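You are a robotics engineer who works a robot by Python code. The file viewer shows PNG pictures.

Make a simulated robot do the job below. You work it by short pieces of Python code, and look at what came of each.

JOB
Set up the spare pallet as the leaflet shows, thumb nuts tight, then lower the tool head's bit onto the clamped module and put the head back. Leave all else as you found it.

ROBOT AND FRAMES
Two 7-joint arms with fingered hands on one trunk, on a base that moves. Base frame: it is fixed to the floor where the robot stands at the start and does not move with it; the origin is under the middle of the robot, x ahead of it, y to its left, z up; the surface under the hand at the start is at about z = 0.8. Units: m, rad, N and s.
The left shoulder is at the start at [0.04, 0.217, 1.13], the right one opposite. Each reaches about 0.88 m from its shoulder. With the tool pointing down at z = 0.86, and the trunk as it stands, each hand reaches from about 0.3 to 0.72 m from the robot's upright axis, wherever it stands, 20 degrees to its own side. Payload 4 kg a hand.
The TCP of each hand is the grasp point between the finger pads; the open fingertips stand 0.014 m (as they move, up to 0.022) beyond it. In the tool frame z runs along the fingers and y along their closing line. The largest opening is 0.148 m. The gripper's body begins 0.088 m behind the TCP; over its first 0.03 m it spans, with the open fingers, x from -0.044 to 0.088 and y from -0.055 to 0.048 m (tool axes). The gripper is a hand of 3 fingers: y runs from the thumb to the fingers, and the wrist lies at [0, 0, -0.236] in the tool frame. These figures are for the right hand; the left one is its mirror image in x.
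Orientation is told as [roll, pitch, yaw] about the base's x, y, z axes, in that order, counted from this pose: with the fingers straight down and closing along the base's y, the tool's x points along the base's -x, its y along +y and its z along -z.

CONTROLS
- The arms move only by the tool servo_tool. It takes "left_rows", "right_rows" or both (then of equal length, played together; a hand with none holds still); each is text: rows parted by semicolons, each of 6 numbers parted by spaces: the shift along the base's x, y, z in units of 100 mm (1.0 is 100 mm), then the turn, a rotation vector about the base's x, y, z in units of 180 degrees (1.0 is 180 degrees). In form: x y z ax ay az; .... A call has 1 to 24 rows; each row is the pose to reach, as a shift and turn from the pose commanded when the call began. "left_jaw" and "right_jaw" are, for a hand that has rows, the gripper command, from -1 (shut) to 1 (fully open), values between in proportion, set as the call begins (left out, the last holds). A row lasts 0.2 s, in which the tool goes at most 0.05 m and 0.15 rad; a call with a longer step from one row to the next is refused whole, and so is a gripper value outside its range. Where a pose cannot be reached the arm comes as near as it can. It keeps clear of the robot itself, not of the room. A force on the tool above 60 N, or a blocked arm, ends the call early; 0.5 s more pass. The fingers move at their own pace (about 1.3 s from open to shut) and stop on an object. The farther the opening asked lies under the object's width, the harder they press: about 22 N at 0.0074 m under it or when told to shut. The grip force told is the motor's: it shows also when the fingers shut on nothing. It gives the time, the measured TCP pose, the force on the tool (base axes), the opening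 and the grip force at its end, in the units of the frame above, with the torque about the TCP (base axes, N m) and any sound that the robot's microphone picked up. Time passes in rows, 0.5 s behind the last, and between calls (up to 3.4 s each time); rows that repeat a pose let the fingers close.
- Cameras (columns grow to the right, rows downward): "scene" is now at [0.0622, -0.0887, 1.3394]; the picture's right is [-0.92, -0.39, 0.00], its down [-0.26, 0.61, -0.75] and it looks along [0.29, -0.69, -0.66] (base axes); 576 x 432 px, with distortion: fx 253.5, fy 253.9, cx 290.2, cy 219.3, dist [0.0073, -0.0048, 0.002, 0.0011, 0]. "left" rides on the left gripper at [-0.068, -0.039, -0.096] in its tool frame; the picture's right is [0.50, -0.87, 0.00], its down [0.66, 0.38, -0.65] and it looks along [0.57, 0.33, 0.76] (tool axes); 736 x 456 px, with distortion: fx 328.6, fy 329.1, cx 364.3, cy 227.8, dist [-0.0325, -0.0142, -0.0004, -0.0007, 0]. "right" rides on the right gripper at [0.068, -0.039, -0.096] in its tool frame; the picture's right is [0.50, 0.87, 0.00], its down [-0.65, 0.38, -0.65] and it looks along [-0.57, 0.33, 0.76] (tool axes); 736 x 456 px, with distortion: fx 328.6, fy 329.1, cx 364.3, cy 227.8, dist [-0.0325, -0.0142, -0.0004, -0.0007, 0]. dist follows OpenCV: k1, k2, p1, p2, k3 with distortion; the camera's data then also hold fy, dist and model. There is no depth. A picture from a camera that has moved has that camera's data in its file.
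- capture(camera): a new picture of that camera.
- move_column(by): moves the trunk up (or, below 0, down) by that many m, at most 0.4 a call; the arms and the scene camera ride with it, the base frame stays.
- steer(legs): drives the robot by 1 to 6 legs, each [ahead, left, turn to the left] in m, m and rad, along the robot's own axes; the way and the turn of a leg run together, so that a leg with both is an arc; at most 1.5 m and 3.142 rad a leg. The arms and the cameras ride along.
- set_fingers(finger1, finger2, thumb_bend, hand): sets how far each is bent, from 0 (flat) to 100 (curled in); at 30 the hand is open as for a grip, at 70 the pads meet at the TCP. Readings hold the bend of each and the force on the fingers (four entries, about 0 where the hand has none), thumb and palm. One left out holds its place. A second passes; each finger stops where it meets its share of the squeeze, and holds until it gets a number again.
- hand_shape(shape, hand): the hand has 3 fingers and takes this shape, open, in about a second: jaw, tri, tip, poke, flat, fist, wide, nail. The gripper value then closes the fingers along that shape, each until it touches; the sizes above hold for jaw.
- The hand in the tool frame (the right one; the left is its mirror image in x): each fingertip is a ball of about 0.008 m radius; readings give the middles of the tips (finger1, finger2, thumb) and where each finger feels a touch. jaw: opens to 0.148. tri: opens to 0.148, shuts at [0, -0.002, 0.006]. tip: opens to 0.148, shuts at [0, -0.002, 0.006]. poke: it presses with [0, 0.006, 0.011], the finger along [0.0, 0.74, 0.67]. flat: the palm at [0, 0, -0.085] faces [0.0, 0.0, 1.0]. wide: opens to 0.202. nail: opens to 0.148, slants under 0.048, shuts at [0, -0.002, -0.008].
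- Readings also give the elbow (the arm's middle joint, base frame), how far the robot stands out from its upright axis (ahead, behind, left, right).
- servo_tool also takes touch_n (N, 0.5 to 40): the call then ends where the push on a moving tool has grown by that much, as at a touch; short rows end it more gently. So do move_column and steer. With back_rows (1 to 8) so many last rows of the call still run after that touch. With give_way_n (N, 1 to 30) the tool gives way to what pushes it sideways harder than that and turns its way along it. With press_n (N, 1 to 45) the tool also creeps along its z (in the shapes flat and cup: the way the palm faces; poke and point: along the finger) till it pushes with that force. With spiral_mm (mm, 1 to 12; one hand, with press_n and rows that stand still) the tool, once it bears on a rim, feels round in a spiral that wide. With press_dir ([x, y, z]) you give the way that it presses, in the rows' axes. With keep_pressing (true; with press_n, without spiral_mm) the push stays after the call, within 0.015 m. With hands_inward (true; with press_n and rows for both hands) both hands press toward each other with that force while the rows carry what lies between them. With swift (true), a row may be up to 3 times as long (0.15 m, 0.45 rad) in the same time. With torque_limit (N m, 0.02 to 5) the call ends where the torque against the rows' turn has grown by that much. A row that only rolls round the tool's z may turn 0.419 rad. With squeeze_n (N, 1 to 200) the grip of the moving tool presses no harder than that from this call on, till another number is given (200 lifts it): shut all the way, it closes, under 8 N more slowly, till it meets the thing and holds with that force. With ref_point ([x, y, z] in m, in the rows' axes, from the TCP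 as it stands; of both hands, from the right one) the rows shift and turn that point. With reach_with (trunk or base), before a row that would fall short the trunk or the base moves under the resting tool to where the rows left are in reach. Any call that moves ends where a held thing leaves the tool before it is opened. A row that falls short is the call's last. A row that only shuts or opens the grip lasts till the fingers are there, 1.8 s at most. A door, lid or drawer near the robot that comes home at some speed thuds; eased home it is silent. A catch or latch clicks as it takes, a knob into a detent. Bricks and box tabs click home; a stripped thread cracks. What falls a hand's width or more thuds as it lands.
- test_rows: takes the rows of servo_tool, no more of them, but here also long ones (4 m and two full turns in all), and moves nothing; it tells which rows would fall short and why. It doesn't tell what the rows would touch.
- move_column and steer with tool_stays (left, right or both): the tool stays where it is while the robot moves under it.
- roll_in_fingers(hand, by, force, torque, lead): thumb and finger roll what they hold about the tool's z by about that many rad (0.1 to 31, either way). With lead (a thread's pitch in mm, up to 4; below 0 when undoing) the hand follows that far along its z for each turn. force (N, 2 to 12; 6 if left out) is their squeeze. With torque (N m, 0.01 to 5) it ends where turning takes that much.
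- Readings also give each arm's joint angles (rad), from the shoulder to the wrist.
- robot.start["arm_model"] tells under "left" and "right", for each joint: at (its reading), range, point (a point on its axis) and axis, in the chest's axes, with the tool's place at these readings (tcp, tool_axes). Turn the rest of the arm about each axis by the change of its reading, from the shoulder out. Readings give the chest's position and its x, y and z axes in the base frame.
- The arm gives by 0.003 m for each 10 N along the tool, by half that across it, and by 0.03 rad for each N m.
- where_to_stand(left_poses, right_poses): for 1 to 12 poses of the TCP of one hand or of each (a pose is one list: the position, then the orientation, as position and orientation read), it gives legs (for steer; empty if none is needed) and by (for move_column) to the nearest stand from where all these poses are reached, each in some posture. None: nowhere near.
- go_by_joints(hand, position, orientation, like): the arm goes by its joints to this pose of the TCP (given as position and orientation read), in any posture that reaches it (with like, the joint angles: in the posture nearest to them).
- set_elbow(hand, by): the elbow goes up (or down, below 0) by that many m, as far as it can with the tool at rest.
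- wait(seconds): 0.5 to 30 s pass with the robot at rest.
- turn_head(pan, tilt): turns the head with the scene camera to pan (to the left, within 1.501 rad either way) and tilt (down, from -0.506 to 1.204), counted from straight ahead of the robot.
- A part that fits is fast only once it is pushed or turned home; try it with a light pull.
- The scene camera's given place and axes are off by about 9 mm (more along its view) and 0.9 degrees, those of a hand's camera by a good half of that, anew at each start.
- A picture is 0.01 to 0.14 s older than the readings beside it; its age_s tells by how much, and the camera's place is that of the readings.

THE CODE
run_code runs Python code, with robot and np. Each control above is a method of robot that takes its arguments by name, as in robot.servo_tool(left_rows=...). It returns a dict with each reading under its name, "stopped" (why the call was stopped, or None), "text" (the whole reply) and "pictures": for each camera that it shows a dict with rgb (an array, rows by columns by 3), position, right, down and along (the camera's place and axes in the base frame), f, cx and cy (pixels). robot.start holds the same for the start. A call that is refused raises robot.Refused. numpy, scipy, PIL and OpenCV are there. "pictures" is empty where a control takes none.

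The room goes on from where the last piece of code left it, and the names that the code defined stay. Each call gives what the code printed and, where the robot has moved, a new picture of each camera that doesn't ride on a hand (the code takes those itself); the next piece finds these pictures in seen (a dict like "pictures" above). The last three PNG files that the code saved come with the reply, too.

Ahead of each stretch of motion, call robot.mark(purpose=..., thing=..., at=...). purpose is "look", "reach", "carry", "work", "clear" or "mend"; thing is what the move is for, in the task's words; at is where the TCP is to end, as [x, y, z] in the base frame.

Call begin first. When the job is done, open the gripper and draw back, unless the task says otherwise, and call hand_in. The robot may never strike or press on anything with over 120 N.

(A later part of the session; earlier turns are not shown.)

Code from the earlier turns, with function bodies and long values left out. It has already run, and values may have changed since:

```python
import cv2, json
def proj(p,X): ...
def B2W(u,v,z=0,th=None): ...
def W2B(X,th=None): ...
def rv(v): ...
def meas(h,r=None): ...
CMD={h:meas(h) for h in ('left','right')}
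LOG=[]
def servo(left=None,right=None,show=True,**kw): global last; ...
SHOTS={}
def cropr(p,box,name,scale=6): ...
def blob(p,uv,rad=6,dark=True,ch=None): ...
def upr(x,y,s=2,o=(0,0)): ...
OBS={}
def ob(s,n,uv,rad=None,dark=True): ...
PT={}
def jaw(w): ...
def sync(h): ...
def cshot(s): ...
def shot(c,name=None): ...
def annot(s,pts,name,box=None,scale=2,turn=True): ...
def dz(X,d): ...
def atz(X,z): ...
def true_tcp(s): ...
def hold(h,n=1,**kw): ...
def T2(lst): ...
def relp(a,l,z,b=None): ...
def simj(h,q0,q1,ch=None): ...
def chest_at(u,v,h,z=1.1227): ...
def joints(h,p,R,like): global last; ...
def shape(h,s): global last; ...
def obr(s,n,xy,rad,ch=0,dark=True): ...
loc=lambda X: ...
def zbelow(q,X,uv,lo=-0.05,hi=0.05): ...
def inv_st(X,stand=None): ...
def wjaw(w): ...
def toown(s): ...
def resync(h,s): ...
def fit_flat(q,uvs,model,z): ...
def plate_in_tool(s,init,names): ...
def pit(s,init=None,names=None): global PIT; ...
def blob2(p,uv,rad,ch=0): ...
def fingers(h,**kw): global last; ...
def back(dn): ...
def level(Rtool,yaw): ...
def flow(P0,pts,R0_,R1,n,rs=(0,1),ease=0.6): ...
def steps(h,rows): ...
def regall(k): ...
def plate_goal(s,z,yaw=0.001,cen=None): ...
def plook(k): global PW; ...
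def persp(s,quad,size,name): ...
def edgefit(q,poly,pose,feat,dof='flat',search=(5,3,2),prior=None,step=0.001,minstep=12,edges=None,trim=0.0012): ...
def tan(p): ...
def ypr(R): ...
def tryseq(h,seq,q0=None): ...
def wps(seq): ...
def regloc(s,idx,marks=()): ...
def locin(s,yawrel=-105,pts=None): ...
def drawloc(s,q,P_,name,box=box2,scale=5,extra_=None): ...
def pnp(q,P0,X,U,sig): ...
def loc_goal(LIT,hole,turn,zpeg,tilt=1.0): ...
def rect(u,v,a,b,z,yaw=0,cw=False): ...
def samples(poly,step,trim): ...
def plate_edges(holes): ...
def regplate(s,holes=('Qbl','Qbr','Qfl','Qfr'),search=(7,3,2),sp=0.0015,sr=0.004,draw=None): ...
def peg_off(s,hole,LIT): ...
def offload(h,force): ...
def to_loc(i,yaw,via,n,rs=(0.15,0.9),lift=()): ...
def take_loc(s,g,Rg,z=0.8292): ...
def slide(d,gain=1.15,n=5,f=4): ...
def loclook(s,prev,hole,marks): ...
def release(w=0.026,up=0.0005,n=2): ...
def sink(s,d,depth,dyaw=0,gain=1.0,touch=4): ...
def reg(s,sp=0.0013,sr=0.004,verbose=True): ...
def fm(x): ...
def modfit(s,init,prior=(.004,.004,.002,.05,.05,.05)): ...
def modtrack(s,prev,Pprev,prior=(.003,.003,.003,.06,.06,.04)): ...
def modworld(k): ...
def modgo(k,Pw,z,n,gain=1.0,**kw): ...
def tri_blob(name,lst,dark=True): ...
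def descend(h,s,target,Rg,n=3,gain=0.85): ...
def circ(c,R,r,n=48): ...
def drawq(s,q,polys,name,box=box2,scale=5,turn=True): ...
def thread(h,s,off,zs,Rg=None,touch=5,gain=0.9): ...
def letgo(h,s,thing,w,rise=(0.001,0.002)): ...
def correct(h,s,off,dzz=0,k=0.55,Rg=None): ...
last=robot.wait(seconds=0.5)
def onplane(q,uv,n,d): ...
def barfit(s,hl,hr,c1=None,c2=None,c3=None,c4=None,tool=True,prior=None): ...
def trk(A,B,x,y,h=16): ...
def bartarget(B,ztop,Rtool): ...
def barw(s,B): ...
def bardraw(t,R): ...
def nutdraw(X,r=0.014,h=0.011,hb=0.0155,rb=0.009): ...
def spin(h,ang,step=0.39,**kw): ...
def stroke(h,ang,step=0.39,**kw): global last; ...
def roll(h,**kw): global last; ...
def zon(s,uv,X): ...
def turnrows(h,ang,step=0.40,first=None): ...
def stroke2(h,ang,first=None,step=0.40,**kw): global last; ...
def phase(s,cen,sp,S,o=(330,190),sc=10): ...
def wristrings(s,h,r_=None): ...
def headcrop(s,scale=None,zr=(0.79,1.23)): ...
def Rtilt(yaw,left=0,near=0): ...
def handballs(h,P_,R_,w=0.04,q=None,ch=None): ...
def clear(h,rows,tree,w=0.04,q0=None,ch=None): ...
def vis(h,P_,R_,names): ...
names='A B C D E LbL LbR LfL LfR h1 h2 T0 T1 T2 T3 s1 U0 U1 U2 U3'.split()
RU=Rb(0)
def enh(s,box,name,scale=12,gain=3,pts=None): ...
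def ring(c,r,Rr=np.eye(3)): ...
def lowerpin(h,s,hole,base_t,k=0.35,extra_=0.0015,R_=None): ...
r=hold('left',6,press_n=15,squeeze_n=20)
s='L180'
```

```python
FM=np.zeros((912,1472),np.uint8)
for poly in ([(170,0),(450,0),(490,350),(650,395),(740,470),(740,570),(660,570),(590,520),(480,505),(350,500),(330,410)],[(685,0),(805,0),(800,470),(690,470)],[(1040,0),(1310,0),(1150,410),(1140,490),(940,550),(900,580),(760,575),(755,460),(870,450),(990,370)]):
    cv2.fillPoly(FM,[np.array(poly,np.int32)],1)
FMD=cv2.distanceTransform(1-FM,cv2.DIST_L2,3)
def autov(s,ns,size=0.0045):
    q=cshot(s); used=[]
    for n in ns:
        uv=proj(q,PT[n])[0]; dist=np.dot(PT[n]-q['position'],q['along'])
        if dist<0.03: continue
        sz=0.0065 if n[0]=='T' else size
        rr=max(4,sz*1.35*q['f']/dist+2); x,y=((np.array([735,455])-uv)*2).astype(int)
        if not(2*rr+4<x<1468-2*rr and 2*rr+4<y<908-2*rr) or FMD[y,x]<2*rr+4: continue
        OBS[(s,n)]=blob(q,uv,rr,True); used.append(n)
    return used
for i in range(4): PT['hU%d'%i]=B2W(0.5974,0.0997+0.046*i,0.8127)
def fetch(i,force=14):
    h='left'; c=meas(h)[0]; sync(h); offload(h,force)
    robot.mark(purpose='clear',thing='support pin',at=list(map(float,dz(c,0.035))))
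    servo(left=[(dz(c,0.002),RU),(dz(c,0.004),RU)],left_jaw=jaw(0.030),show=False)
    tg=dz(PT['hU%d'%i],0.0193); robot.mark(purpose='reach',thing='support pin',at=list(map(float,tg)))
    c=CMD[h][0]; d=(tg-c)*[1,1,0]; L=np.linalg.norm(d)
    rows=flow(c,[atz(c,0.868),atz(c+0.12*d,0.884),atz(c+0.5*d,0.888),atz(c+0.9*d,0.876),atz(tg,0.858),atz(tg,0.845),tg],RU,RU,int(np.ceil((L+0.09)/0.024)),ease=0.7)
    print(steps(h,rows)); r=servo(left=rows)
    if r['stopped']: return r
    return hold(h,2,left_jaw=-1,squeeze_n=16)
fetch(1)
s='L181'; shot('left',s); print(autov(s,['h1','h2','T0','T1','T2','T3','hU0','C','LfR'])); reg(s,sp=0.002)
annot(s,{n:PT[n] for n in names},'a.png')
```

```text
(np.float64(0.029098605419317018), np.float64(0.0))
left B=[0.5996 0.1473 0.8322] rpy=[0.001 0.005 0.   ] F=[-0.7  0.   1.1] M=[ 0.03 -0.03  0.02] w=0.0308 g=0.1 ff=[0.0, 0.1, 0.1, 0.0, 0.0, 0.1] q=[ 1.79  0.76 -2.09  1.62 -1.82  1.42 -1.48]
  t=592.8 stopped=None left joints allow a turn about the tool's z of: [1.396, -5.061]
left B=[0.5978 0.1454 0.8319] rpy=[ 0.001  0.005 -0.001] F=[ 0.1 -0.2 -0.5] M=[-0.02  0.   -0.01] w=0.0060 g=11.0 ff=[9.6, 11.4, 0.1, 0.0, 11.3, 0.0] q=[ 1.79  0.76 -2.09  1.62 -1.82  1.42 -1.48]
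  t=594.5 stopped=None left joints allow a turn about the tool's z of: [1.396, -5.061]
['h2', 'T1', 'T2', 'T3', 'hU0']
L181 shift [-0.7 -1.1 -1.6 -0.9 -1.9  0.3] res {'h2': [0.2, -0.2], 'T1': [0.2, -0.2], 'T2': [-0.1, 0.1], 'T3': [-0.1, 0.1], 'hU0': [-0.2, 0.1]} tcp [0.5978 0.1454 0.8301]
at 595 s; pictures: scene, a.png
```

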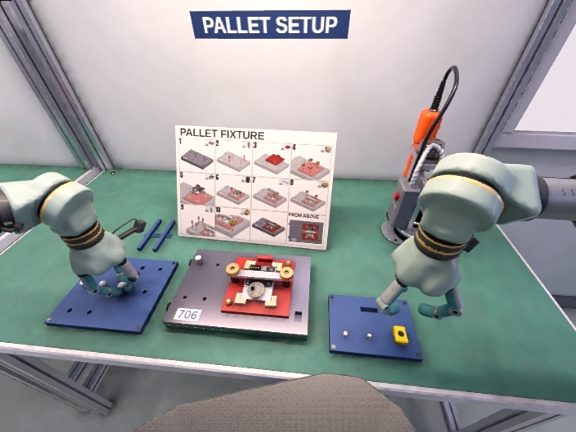

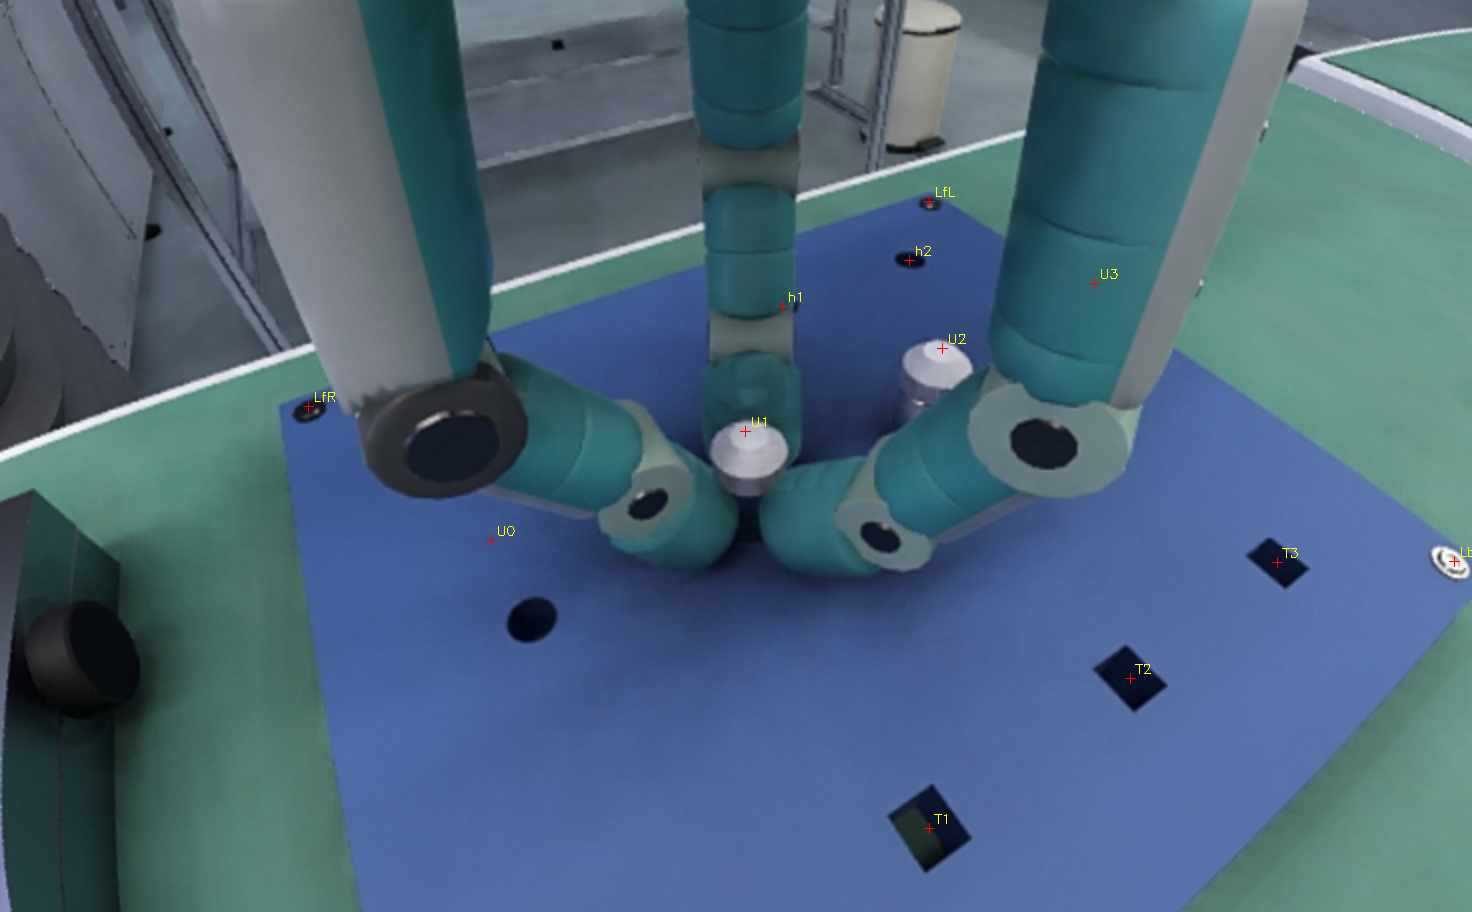

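```python
print(last['left_fingertips'],last['left_bend'])
for r in LOG[-12:]: print(r['clock'],r['left_gripper_width'],r['left_fingertips'],r['left_bend'],r['left_finger forces'])
s='L181'
ob(s,'LfR',upr(309,410),10); ob(s,'LfL',upr(929,204),7); ob(s,'T1',upr(930,828.5)); ob(s,'T2',upr(1130,678.5)); ob(s,'T3',upr(1277.5,563)); reg(s,sp=0.002)
cropr(SHOTS[s],(325,160,425,300),'a.png',7); cropr(SHOTS['L176'],(325,160,425,300),'b.png',7)
```

```text
[[-0.0105, 0.0058, 0.0057], [0.0096, 0.007, 0.0056], [0.0, -0.0107, 0.0058]] [68.0, 68.0, 69.0]
554.6 0.0365 [[-0.0215, 0.013, 0.0057], [0.0233, 0.0127, 0.0063], [0.0001, -0.0257, 0.006]] [60.0, 60.0, 60.0] [0.0, 0.0, 0.0, 0.1, 0.1, 0.0]
557.5 0.0365 [[-0.0215, 0.013, 0.0057], [0.0233, 0.0127, 0.0063], [0.0001, -0.0257, 0.006]] [60.0, 60.0, 60.0] [0.0, 0.0, 0.0, 0.0, 0.1, 0.0]
561.6 0.0318 [[-0.0202, 0.012, 0.0056], [0.0192, 0.0123, 0.0052], [-0.0001, -0.0237, 0.0059]] [62.0, 62.0, 61.0] [0.0, 0.1, 0.1, 0.0, 0.0, 0.1]
562.8 0.0318 [[-0.0202, 0.012, 0.0056], [0.0192, 0.0123, 0.0052], [-0.0001, -0.0237, 0.0059]] [62.0, 62.0, 61.0] [0.0, 0.0, 0.1, 0.0, 0.0, 0.1]
565.1 0.0109 [[-0.0106, 0.0064, 0.0057], [0.0105, 0.0054, 0.0052], [0.0, -0.0108, 0.0045]] [68.0, 68.0, 67.0] [8.4, 9.4, 0.0, 0.1, 8.7, 0.0]
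567.8 0.0108 [[-0.0106, 0.0064, 0.0057], [0.0105, 0.0054, 0.0052], [-0.0004, -0.01, 0.0055]] [69.0, 68.0, 68.0] [10.6, 11.9, 0.1, 0.0, 11.2, 0.0]
569.3 0.0108 [[-0.0106, 0.0064, 0.0057], [0.0105, 0.0054, 0.0052], [-0.0004, -0.01, 0.0055]] [69.0, 68.0, 68.0] [10.5, 12.2, 0.0, 0.1, 11.5, 0.1]
586.7 0.0109 [[-0.0115, 0.0064, 0.0049], [0.0108, 0.0058, 0.0045], [-0.0004, -0.01, 0.0055]] [68.0, 68.0, 68.0] [11.4, 13.7, 0.0, 0.0, 12.0, 0.0]
588.6 0.0122 [[-0.0098, 0.0063, 0.004], [0.0105, 0.0059, 0.0041], [0.0008, -0.0089, 0.004]] [69.0, 69.0, 67.0] [17.8, 22.5, 0.0, 0.0, 19.0, 0.1]
589.6 0.0307 [[-0.0175, 0.0105, 0.0063], [0.0197, 0.0108, 0.0057], [0.0002, -0.0234, 0.0061]] [63.0, 62.0, 61.0] [0.1, 0.0, 0.1, 0.1, 0.0, 0.0]
592.8 0.0308 [[-0.0204, 0.0117, 0.0062], [0.0202, 0.0122, 0.0063], [-0.0003, -0.0225, 0.0056]] [62.0, 62.0, 62.0] [0.0, 0.1, 0.1, 0.0, 0.0, 0.1]
594.5 0.006 [[-0.0105, 0.0058, 0.0057], [0.0096, 0.007, 0.0056], [0.0, -0.0107, 0.0058]] [68.0, 68.0, 69.0] [9.6, 11.4, 0.1, 0.0, 11.3, 0.0]
L181 shift [-0.7 -1.1 -1.3  0.5  1.2  0.5] res {'h2': [0.2, -0.9], 'T1': [0.5, -0.2], 'T2': [-0.2, 0.1], 'T3': [-0.2, 0.1], 'hU0': [-0.4, -0.4], 'LfR': [-0.1, 1.1], 'LfL': [0.5, 0.4]} tcp [0.5977 0.1454 0.8303]
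at 595 s; pictures: a.png, b.png
```

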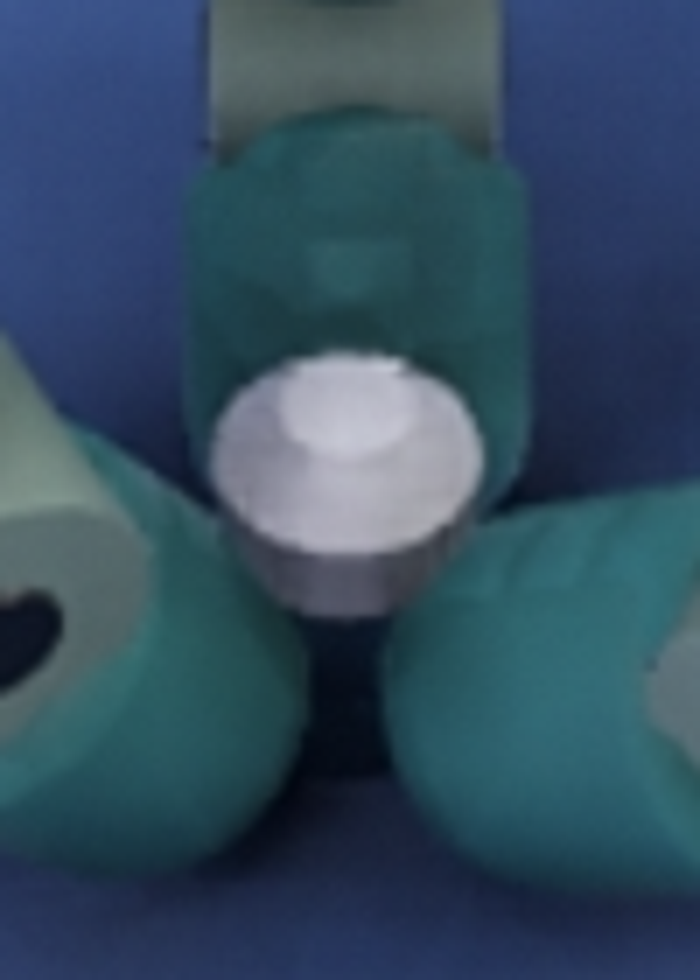

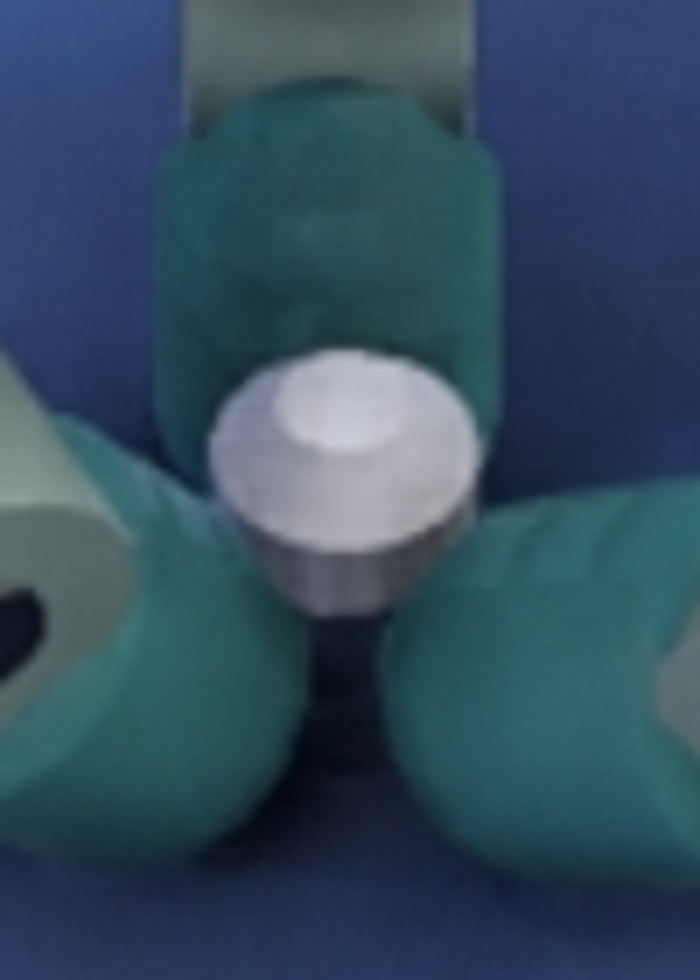

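```python
base_t=np.array([0.0003,0.0012,0.0183])
def bring(hole,top=0.876):
    h='left'; c=CMD[h][0]; hov=dz(PT[hole]-RU@base_t,0.018)
    robot.mark(purpose='carry',thing='support pin',at=list(map(float,dz(hov,-0.018))))
    d=(hov-c)*[1,1,0]; L=np.linalg.norm(d)
    rows=[(dz(c,z),RU) for z in (0.005,0.013,0.024)]+flow(dz(c,0.024),[atz(c+0.08*d,top-0.006),atz(c+0.5*d,top),atz(c+0.92*d,top-0.004),hov],RU,RU,int(np.ceil((L+2*top-1.72)/0.024)),ease=0.6)
    print(steps(h,rows)); return servo(left=rows)
bring('C')
s='L182'; shot('left',s); print(autov(s,['h1','h2','T0','T1','T2','T3','hU0','hU1','D','LfR','LfL'])); reg(s,sp=0.002)
annot(s,{n:PT[n] for n in names},'a.png')
def pinview(s,hole,name='b.png'):
    a,Ra=true_tcp(s); ax=Ra[:,2]; b=a+Ra@base_t
    print('off',np.round(W2B(b-PT[hole])*1000,1))
    enh(s,(345,200,405,300),name,8,2.0,{'gA':ring(PT[hole],0.004),'t':ring(b-0.022*ax,0.007,Ra),'p':ring(b+0.010*ax,0.0035,Ra)})
pinview(s,'C')
```

```text
(np.float64(0.027390320589259876), np.float64(0.0))
left B=[ 0.5848 -0.0065  0.865 ] rpy=[ 0.001  0.005 -0.001] F=[-0.1  0.5 -1. ] M=[-0.01  0.03  0.  ] w=0.0064 g=11.1 ff=[9.2, 12.5, 0.0, 0.1, 13.3, 0.0] q=[ 1.82  0.56 -1.99  1.88 -1.87  1.48 -1.03]
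  t=598.1 stopped=None left joints allow a turn about the tool's z of: [1.92, -4.712]
['T0', 'T1', 'hU1', 'D', 'LfR']
L182 shift [-0.6  0.3  0.  -2.6  2.3 -1.8] res {'T0': [-0.2, -0.2], 'T1': [-0.1, 0.1], 'hU1': [0.7, -0.1], 'D': [0.0, 0.1], 'LfR': [-4.8, 6.1]} tcp [ 0.5835 -0.0062  0.8644]
off [-1.3  0.  18.2]
at 598 s; pictures: scene, a.png, b.png
```

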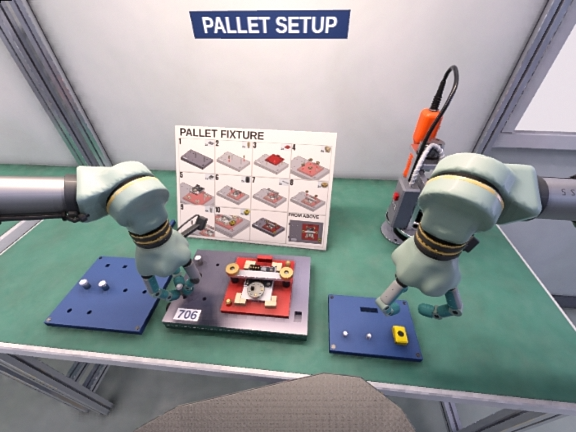

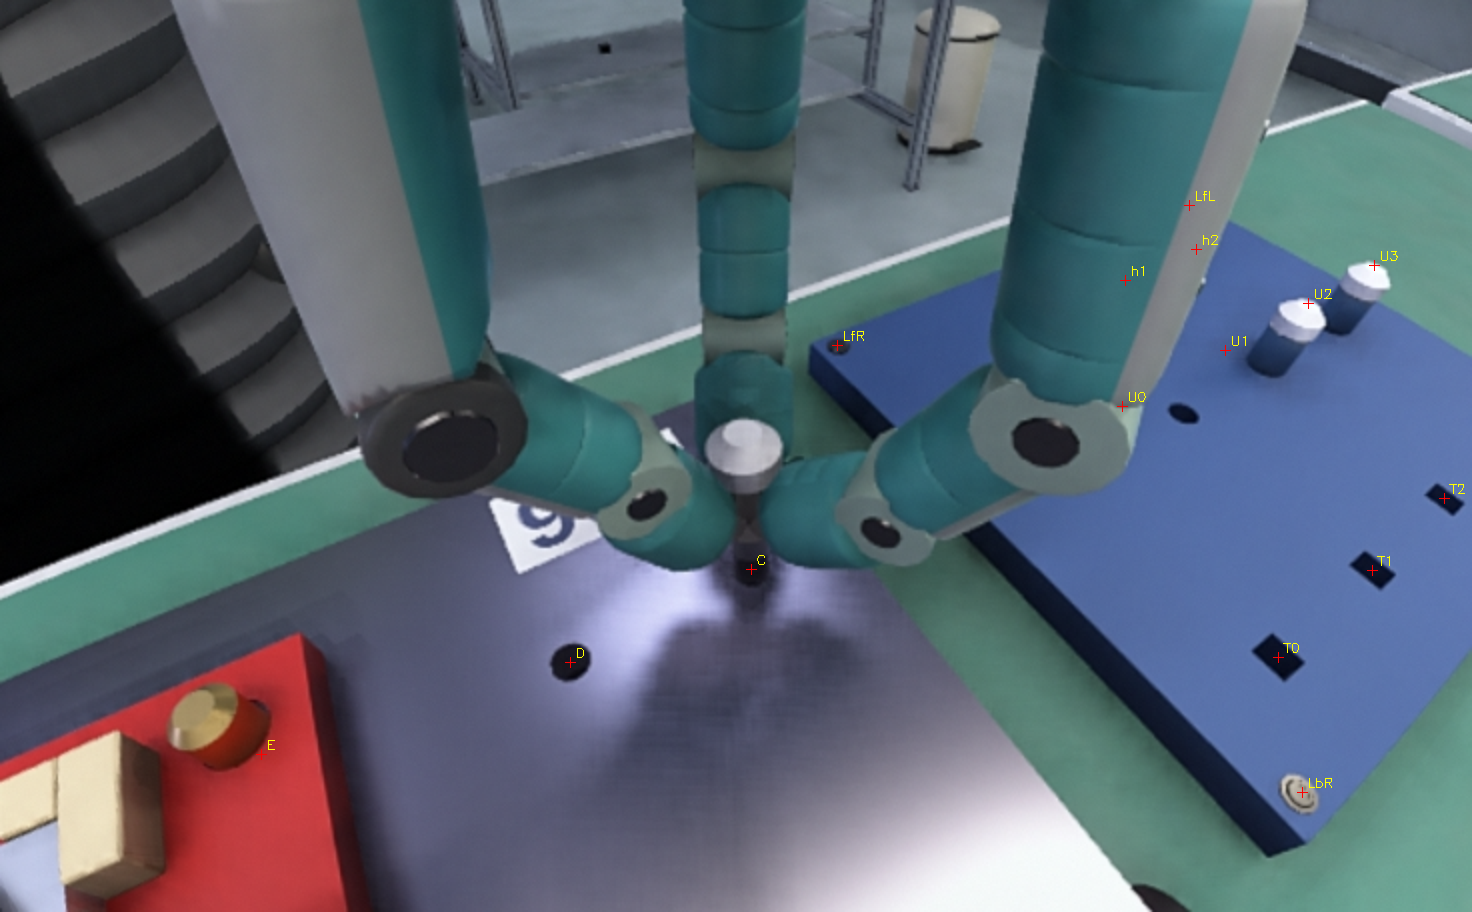

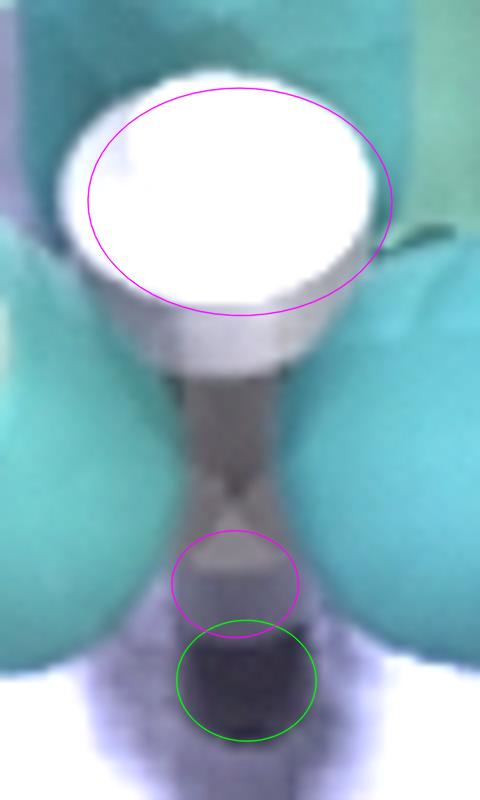

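```python
def setpin(s,hole,tweak=(0,0),k=0.2):
    h='left'; a,Ra=true_tcp(s); b=a+Ra@base_t; off=b-PT[hole]+B2W(tweak[0],tweak[1],0)
    p1,Rr=correct(h,s,off,k=k); seat=p1[2]-off[2]
    zs=[p1[2]-0.004,p1[2]-0.008,seat+0.005,seat-0.001]
    r=servo(left=[(atz(p1,z),Rr) for z in zs],touch_n=6,squeeze_n=20)
    z=meas(h)[0][2]; print('off',np.round(W2B(off)*1000,1),'seat z',round(seat,4),'now',z)
    if z<seat+0.0055:
        robot.mark(purpose='work',thing='support pin',at=list(map(float,atz(p1,seat))))
        r=hold(h,5,press_n=15)
    return r
del OBS[('L182','LfR')]; ob('L182','LfR',upr(838,346),7); reg('L182',sp=0.002)
setpin('L182','C',(-0.0001,0.0004))
shot('left','L183'); enh('L183',(345,200,405,300),'b.png',8,2.0)
```

```text
L182 shift [-0.4  0.2  0.3 -2.3  4.  -1.2] res {'T0': [-0.2, -0.3], 'T1': [-0.1, 0.0], 'hU1': [0.7, -0.2], 'D': [-0.2, 0.1], 'LfR': [0.1, 0.6]} tcp [ 0.5836 -0.0062  0.8646]
lag [ 1.1 -0.1 -0. ]
left B=[ 0.5848 -0.007   0.8547] rpy=[-0.001  0.009  0.   ] F=[-3.5  0.7 -0.2] M=[-0.03  0.05  0.  ] w=0.0074 g=17.9 ff=[13.9, 19.5, 0.1, 0.0, 19.2, 0.0] q=[ 1.8   0.55 -1.99  1.87 -1.88  1.46 -1.02]
  t=599.6 stopped=stopped in row 4 (left hand): the force on the tool changed by as much as was asked; the commanded pose now lies on the row's line, as far along as the tool got left joints allow a turn about the tool's z of: [1.92, -4.538] | stopped in row 4 (left hand): the force on the tool changed by as much as was asked; the commanded pose now lies on the row's line, as far along as the tool got
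off [-1.3  0.4 18.5] seat z 0.8461 now 0.8547
at 600 s; pictures: scene, b.png
```

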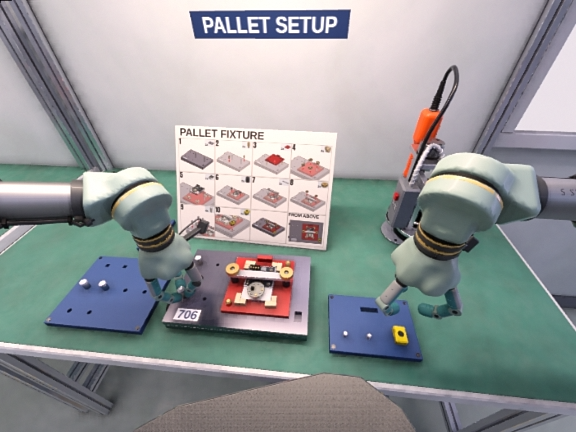

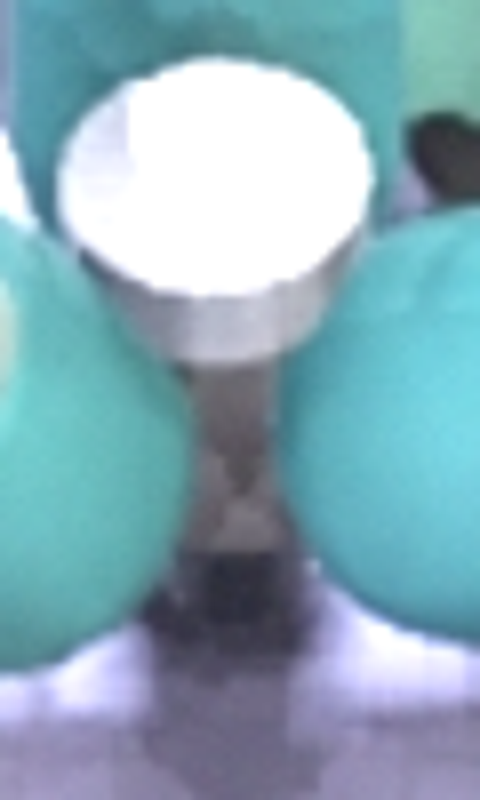

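```python
c,Rr=CMD['left']
robot.mark(purpose='work',thing='support pin',at=list(map(float,atz(c,0.846))))
p=c+B2W(-0.0007,0,0)
r=servo(left=[(p,Rr)]*6,press_n=15)
shot('left','L184'); enh('L184',(345,200,405,300),'b.png',8,2.0)
```

```text
left B=[ 0.5852 -0.0059  0.8451] rpy=[0.001 0.003 0.001] F=[-2.7  2.1  8.3] M=[ 0.04  0.05 -0.02] w=0.0077 g=19.8 ff=[17.7, 22.8, 0.0, 0.0, 21.6, 0.1] q=[ 1.78  0.55 -2.    1.87 -1.9   1.44 -1.01]
  t=601.5 stopped=None left joints allow a turn about the tool's z of: [1.92, -4.538] | heard: snap
at 601 s; pictures: scene, b.png
```

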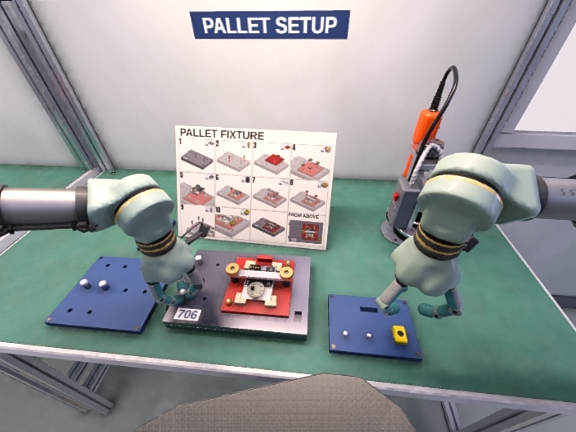

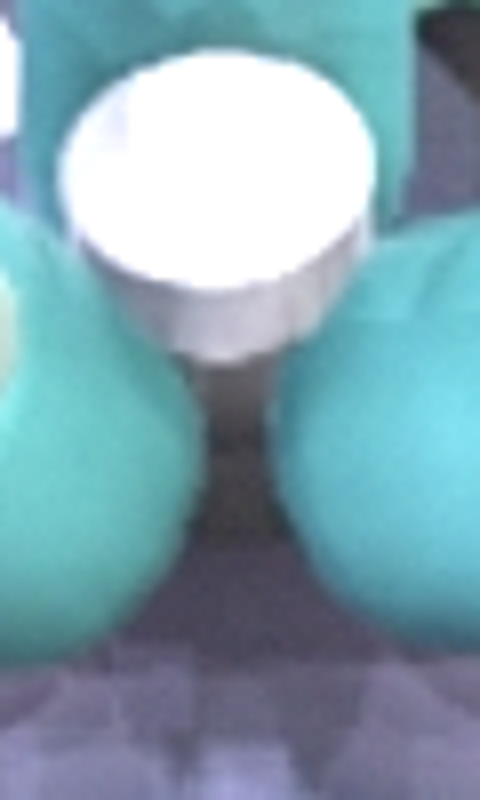

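```python
r=fetch(2,force=8)
s='L185'; shot('left',s); print(r['left_fingertips'])
ff=r['left_finger forces']
if not r['stopped'] and min(ff[0],ff[1],ff[4])>5:
    bring('B',top=0.896)
    s='L186'; shot('left',s); print(autov(s,['h1','h2','T0','T1','T2','T3','hU0','hU1','hU2','D'])); reg(s,sp=0.002); regplate(s,holes=(),sp=0.002)
    annot(s,{n:PT[n] for n in names},'a.png'); pinview(s,'B')
    enh('L185',(345,200,405,300),'c.png',8,2.0)
```

```text
(np.float64(0.029637033891092752), np.float64(0.0))
left B=[0.5974 0.1904 0.8312] rpy=[-0.005  0.001  0.   ] F=[ 0.2  0.1 -0.5] M=[-0.02  0.02 -0.03] w=0.0304 g=0.1 ff=[0.0, 0.0, 0.0, 0.0, 0.0, 0.0] q=[ 1.78  0.81 -2.09  1.53 -1.81  1.44 -1.62]
  t=605.8 stopped=None left joints allow a turn about the tool's z of: [1.396, -4.712]
left B=[0.5973 0.1886 0.8326] rpy=[-0.003  0.001 -0.   ] F=[ 0.3  0.  -0.7] M=[-0.03 -0.01  0.02] w=0.0089 g=16.1 ff=[13.6, 14.1, 0.1, 0.1, 12.9, 0.0] q=[ 1.78  0.81 -2.09  1.53 -1.82  1.44 -1.62]
  t=607.5 stopped=None left joints allow a turn about the tool's z of: [1.396, -4.712]
[[-0.0109, 0.0046, 0.0054], [0.0108, 0.0056, 0.0054], [0.0006, -0.0096, 0.0048]]
(np.float64(0.028671036868828246), np.float64(0.0))
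left B=[ 0.6772 -0.0534  0.8641] rpy=[-0.003  0.001 -0.   ] F=[ 0.6 -0.5  0. ] M=[-0.02 -0.02  0.03] w=0.0084 g=15.9 ff=[16.2, 16.3, 0.1, 0.0, 11.3, 0.1] q=[ 1.76  0.31 -1.94  1.47 -1.8   1.52 -1.21]
  t=612.1 stopped=None left joints allow a turn about the tool's z of: [1.745, -4.712]
['T2', 'T3', 'hU0', 'D']
L186 shift [-0.9 -0.6 -1.1 -4.   0.7 -2.4] res {'T2': [-0.1, -0.0], 'T3': [-0.0, 0.1], 'hU0': [0.2, -0.7], 'D': [-0.0, 0.3]} tcp [ 0.675  -0.0523  0.863 ]
L186 shift [-0.7 -1.  -0.9 -3.5  1.9 -1.9] edges [39] of 39 med 0.14 {'T2': [0.0, 0.0], 'T3': [0.1, 0.2], 'hU0': [0.1, -0.8], 'D': [-0.5, 0.5]}
off [-1.2 -2.3 16.9]
at 612 s; pictures: scene, a.png, b.png, c.png
```

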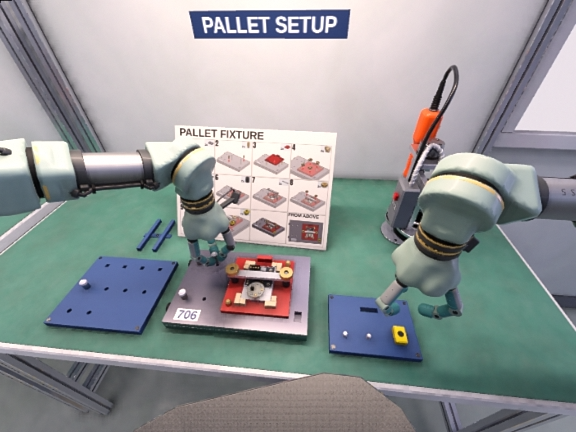

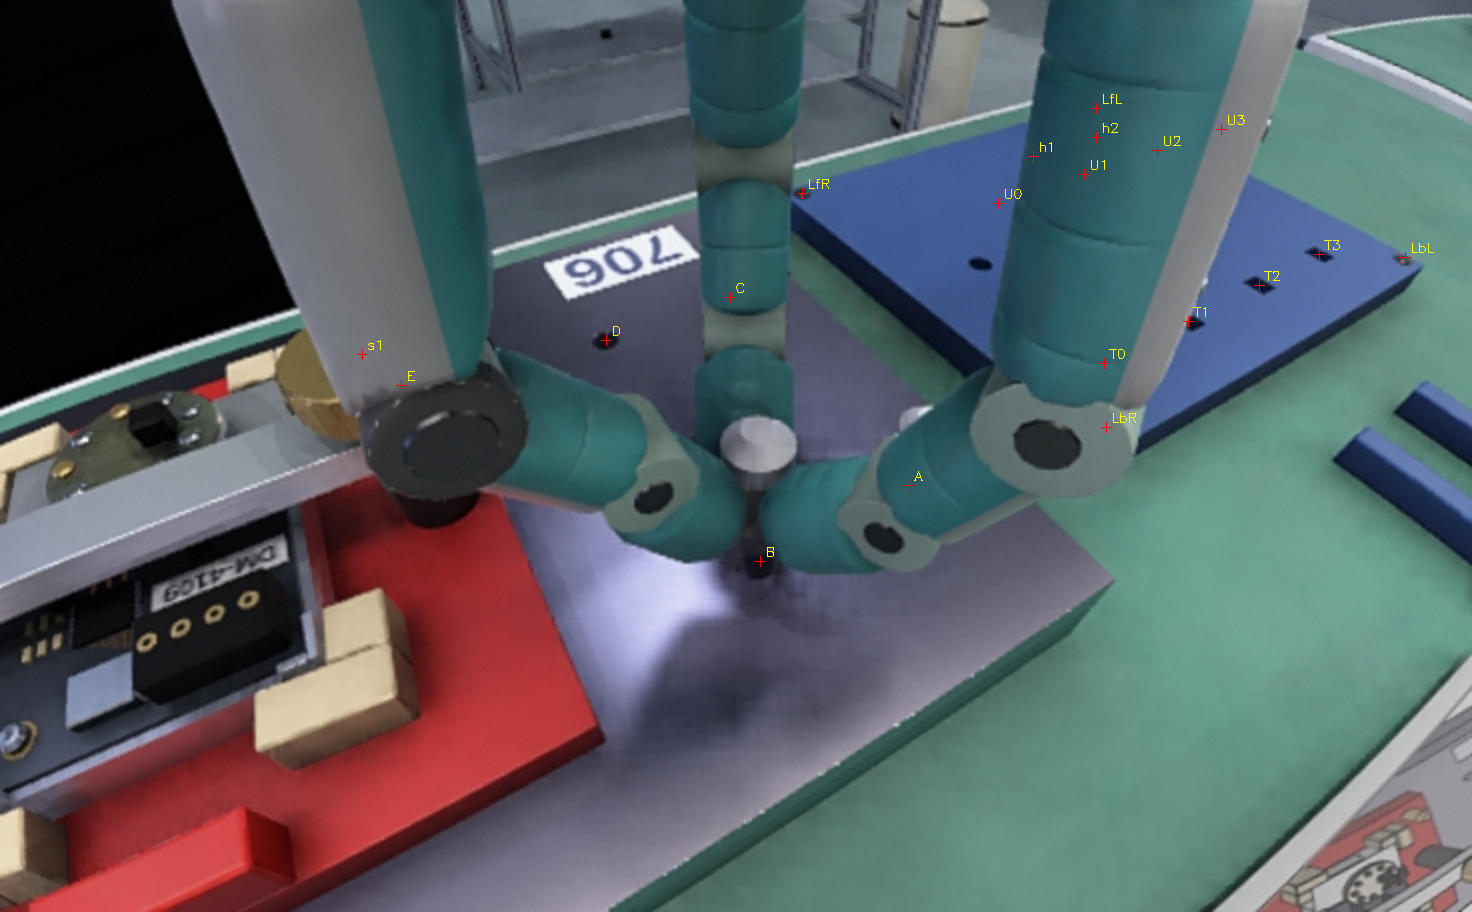

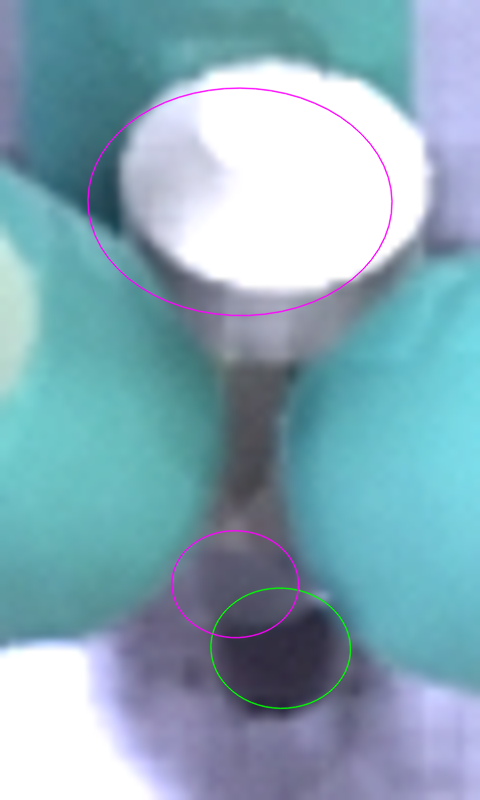

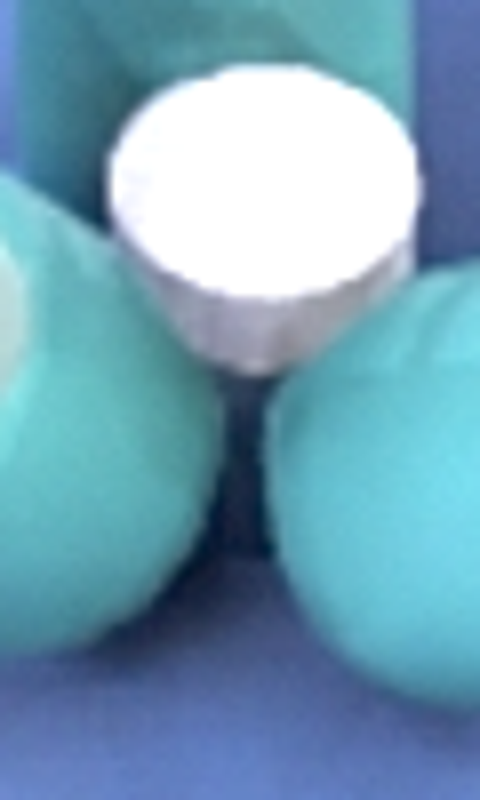

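```python
def setpin2(shift):
    h='left'; c,Rr=CMD[h]; z0=meas(h)[0][2]; p1=c+B2W(shift[0],shift[1],0)
    r=servo(left=[(dz(p1,-d),Rr) for d in (0.003,0.007,0.012,0.018)],touch_n=5,squeeze_n=20)
    return r
r=setpin2((0.001,0.001))
shot('left','L187'); enh('L187',(345,200,405,300),'b.png',8,2.0)
```

```text
left B=[ 0.678  -0.0511  0.8491] rpy=[-0.005  0.002 -0.   ] F=[-0.4 -2.4 -0.8] M=[-0.03  0.04  0.02] w=0.0084 g=19.6 ff=[18.9, 20.2, 0.0, 0.1, 15.4, 0.0] q=[ 1.73  0.3  -1.95  1.46 -1.81  1.5  -1.2 ]
  t=613.8 stopped=stopped in row 4 (left hand): the force on the tool changed by as much as was asked; the commanded pose now lies on the row's line, as far along as the tool got left joints allow a turn about the tool's z of: [1.745, -4.712] | stopped in row 4 (left hand): the force on the tool changed by as much as was asked; the commanded pose now lies on the row's line, as far along as the tool got
at 614 s; pictures: scene, b.png
```

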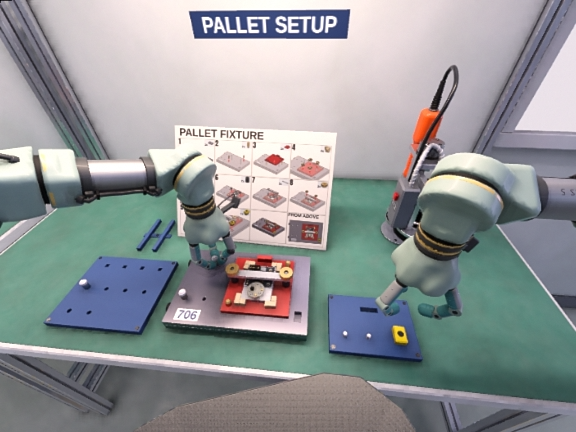

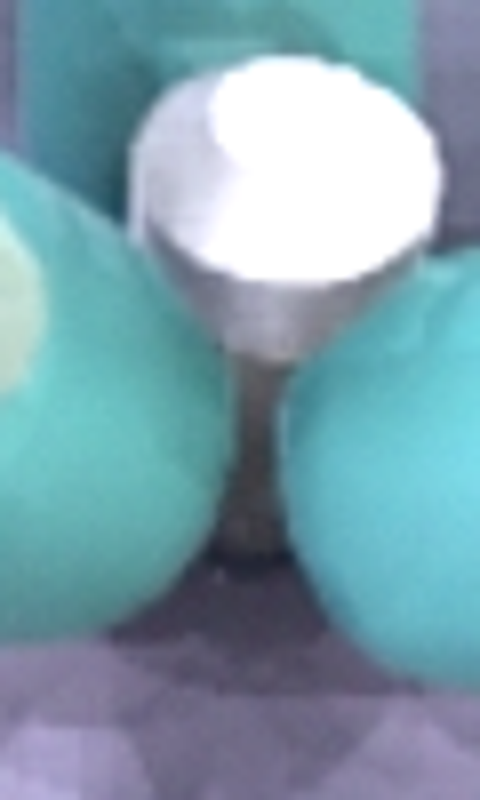

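```python
c,Rr=CMD['left']
robot.mark(purpose='work',thing='support pin',at=list(map(float,atz(c,0.845))))
r=servo(left=[(c+B2W(0,-0.0004,0),Rr)]*5,press_n=15)
shot('left','L188')
print(r['text'].count('snap'))
```

```text
left B=[ 0.6763 -0.0514  0.8444] rpy=[-0.002 -0.002  0.003] F=[-2.6 -1.  11.5] M=[0.05 0.04 0.02] w=0.0088 g=20.0 ff=[20.2, 23.0, 0.0, 0.1, 16.4, 0.0] q=[ 1.72  0.3  -1.95  1.45 -1.82  1.49 -1.2 ]
  t=615.0 stopped=None left joints allow a turn about the tool's z of: [1.745, -4.712] | heard: snap
1
at 615 s; pictures: scene
```

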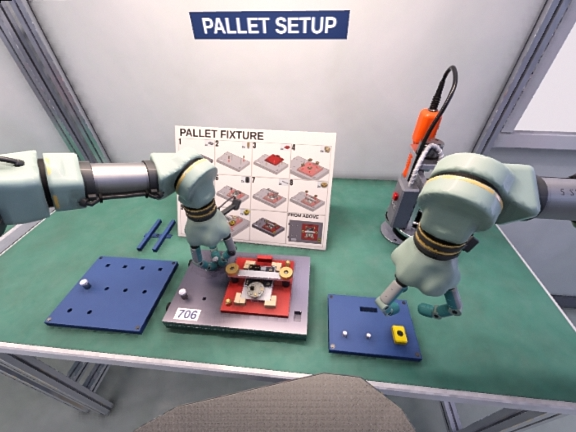

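```python
r=fetch(3,force=11)
s='L189'; shot('left',s); print(r['left_fingertips'])
ff=r['left_finger forces']
if not r['stopped'] and min(ff[0],ff[1],ff[4])>5:
    bring('D',top=0.897)
    s='L190'; shot('left',s); print(autov(s,['h1','h2','T0','T1','T2','T3','hU0','hU1','hU2','hU3'])); reg(s,sp=0.002); regplate(s,holes=(),sp=0.002)
    annot(s,{n:PT[n] for n in names},'a.png'); pinview(s,'D')
    enh('L189',(345,200,405,300),'c.png',8,2.0)
```

```text
(np.float64(0.028459567440922626), np.float64(0.0))
left B=[0.6012 0.2393 0.8303] rpy=[-0.003  0.    -0.001] F=[-0.3 -0.  -0.7] M=[ 0.01 -0.02  0.03] w=0.0298 g=0.1 ff=[0.0, 0.1, 0.1, 0.0, 0.1, 0.0] q=[ 1.76  0.83 -2.08  1.37 -1.79  1.46 -1.81]
  t=620.8 stopped=None left joints allow a turn about the tool's z of: [1.047, -4.887]
left B=[0.6011 0.239  0.8287] rpy=[-0.003  0.    -0.001] F=[-0.1 -1.2 -0.4] M=[-0.03  0.02  0.02] w=0.0093 g=11.8 ff=[8.7, 10.9, 0.0, 0.1, 10.8, 0.1] q=[ 1.75  0.83 -2.08  1.38 -1.79  1.46 -1.81]
  t=622.5 stopped=None left joints allow a turn about the tool's z of: [1.047, -4.887]
[[-0.0071, 0.0045, 0.0053], [0.011, 0.0073, 0.0055], [-0.0008, -0.0119, 0.0059]]
(np.float64(0.028046585742020628), np.float64(0.0))
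left B=[ 0.5866 -0.0513  0.8635] rpy=[-0.001  0.    -0.001] F=[-0.3 -0.6 -0.6] M=[-0.01  0.01  0.01] w=0.0081 g=15.9 ff=[12.0, 17.1, 0.0, 0.0, 15.2, 0.0] q=[ 1.78  0.47 -1.93  1.9  -1.91  1.5  -0.92]
  t=627.8 stopped=None left joints allow a turn about the tool's z of: [2.094, -4.538]
['h2', 'T0', 'hU1', 'hU2', 'hU3']
L190 shift [-0.   0.1 -0.4 -2.1 -0.2  2.5] res {'h2': [-0.1, -0.1], 'T0': [-0.2, 0.0], 'hU1': [0.1, -0.0], 'hU2': [0.1, 0.0], 'hU3': [0.2, 0.1]} tcp [ 0.5848 -0.0511  0.8616]
L190 shift [-0.4  0.3  0.4 -4.3  1.8  0.4] edges [51] of 54 med 0.19 {'h2': [0.0, -0.0], 'T0': [-0.3, -0.3], 'hU1': [0.1, -0.3], 'hU2': [0.1, -0.0], 'hU3': [0.2, 0.3]}
off [-0.2 -0.8 16.1]
at 628 s; pictures: scene, a.png, b.png, c.png
```

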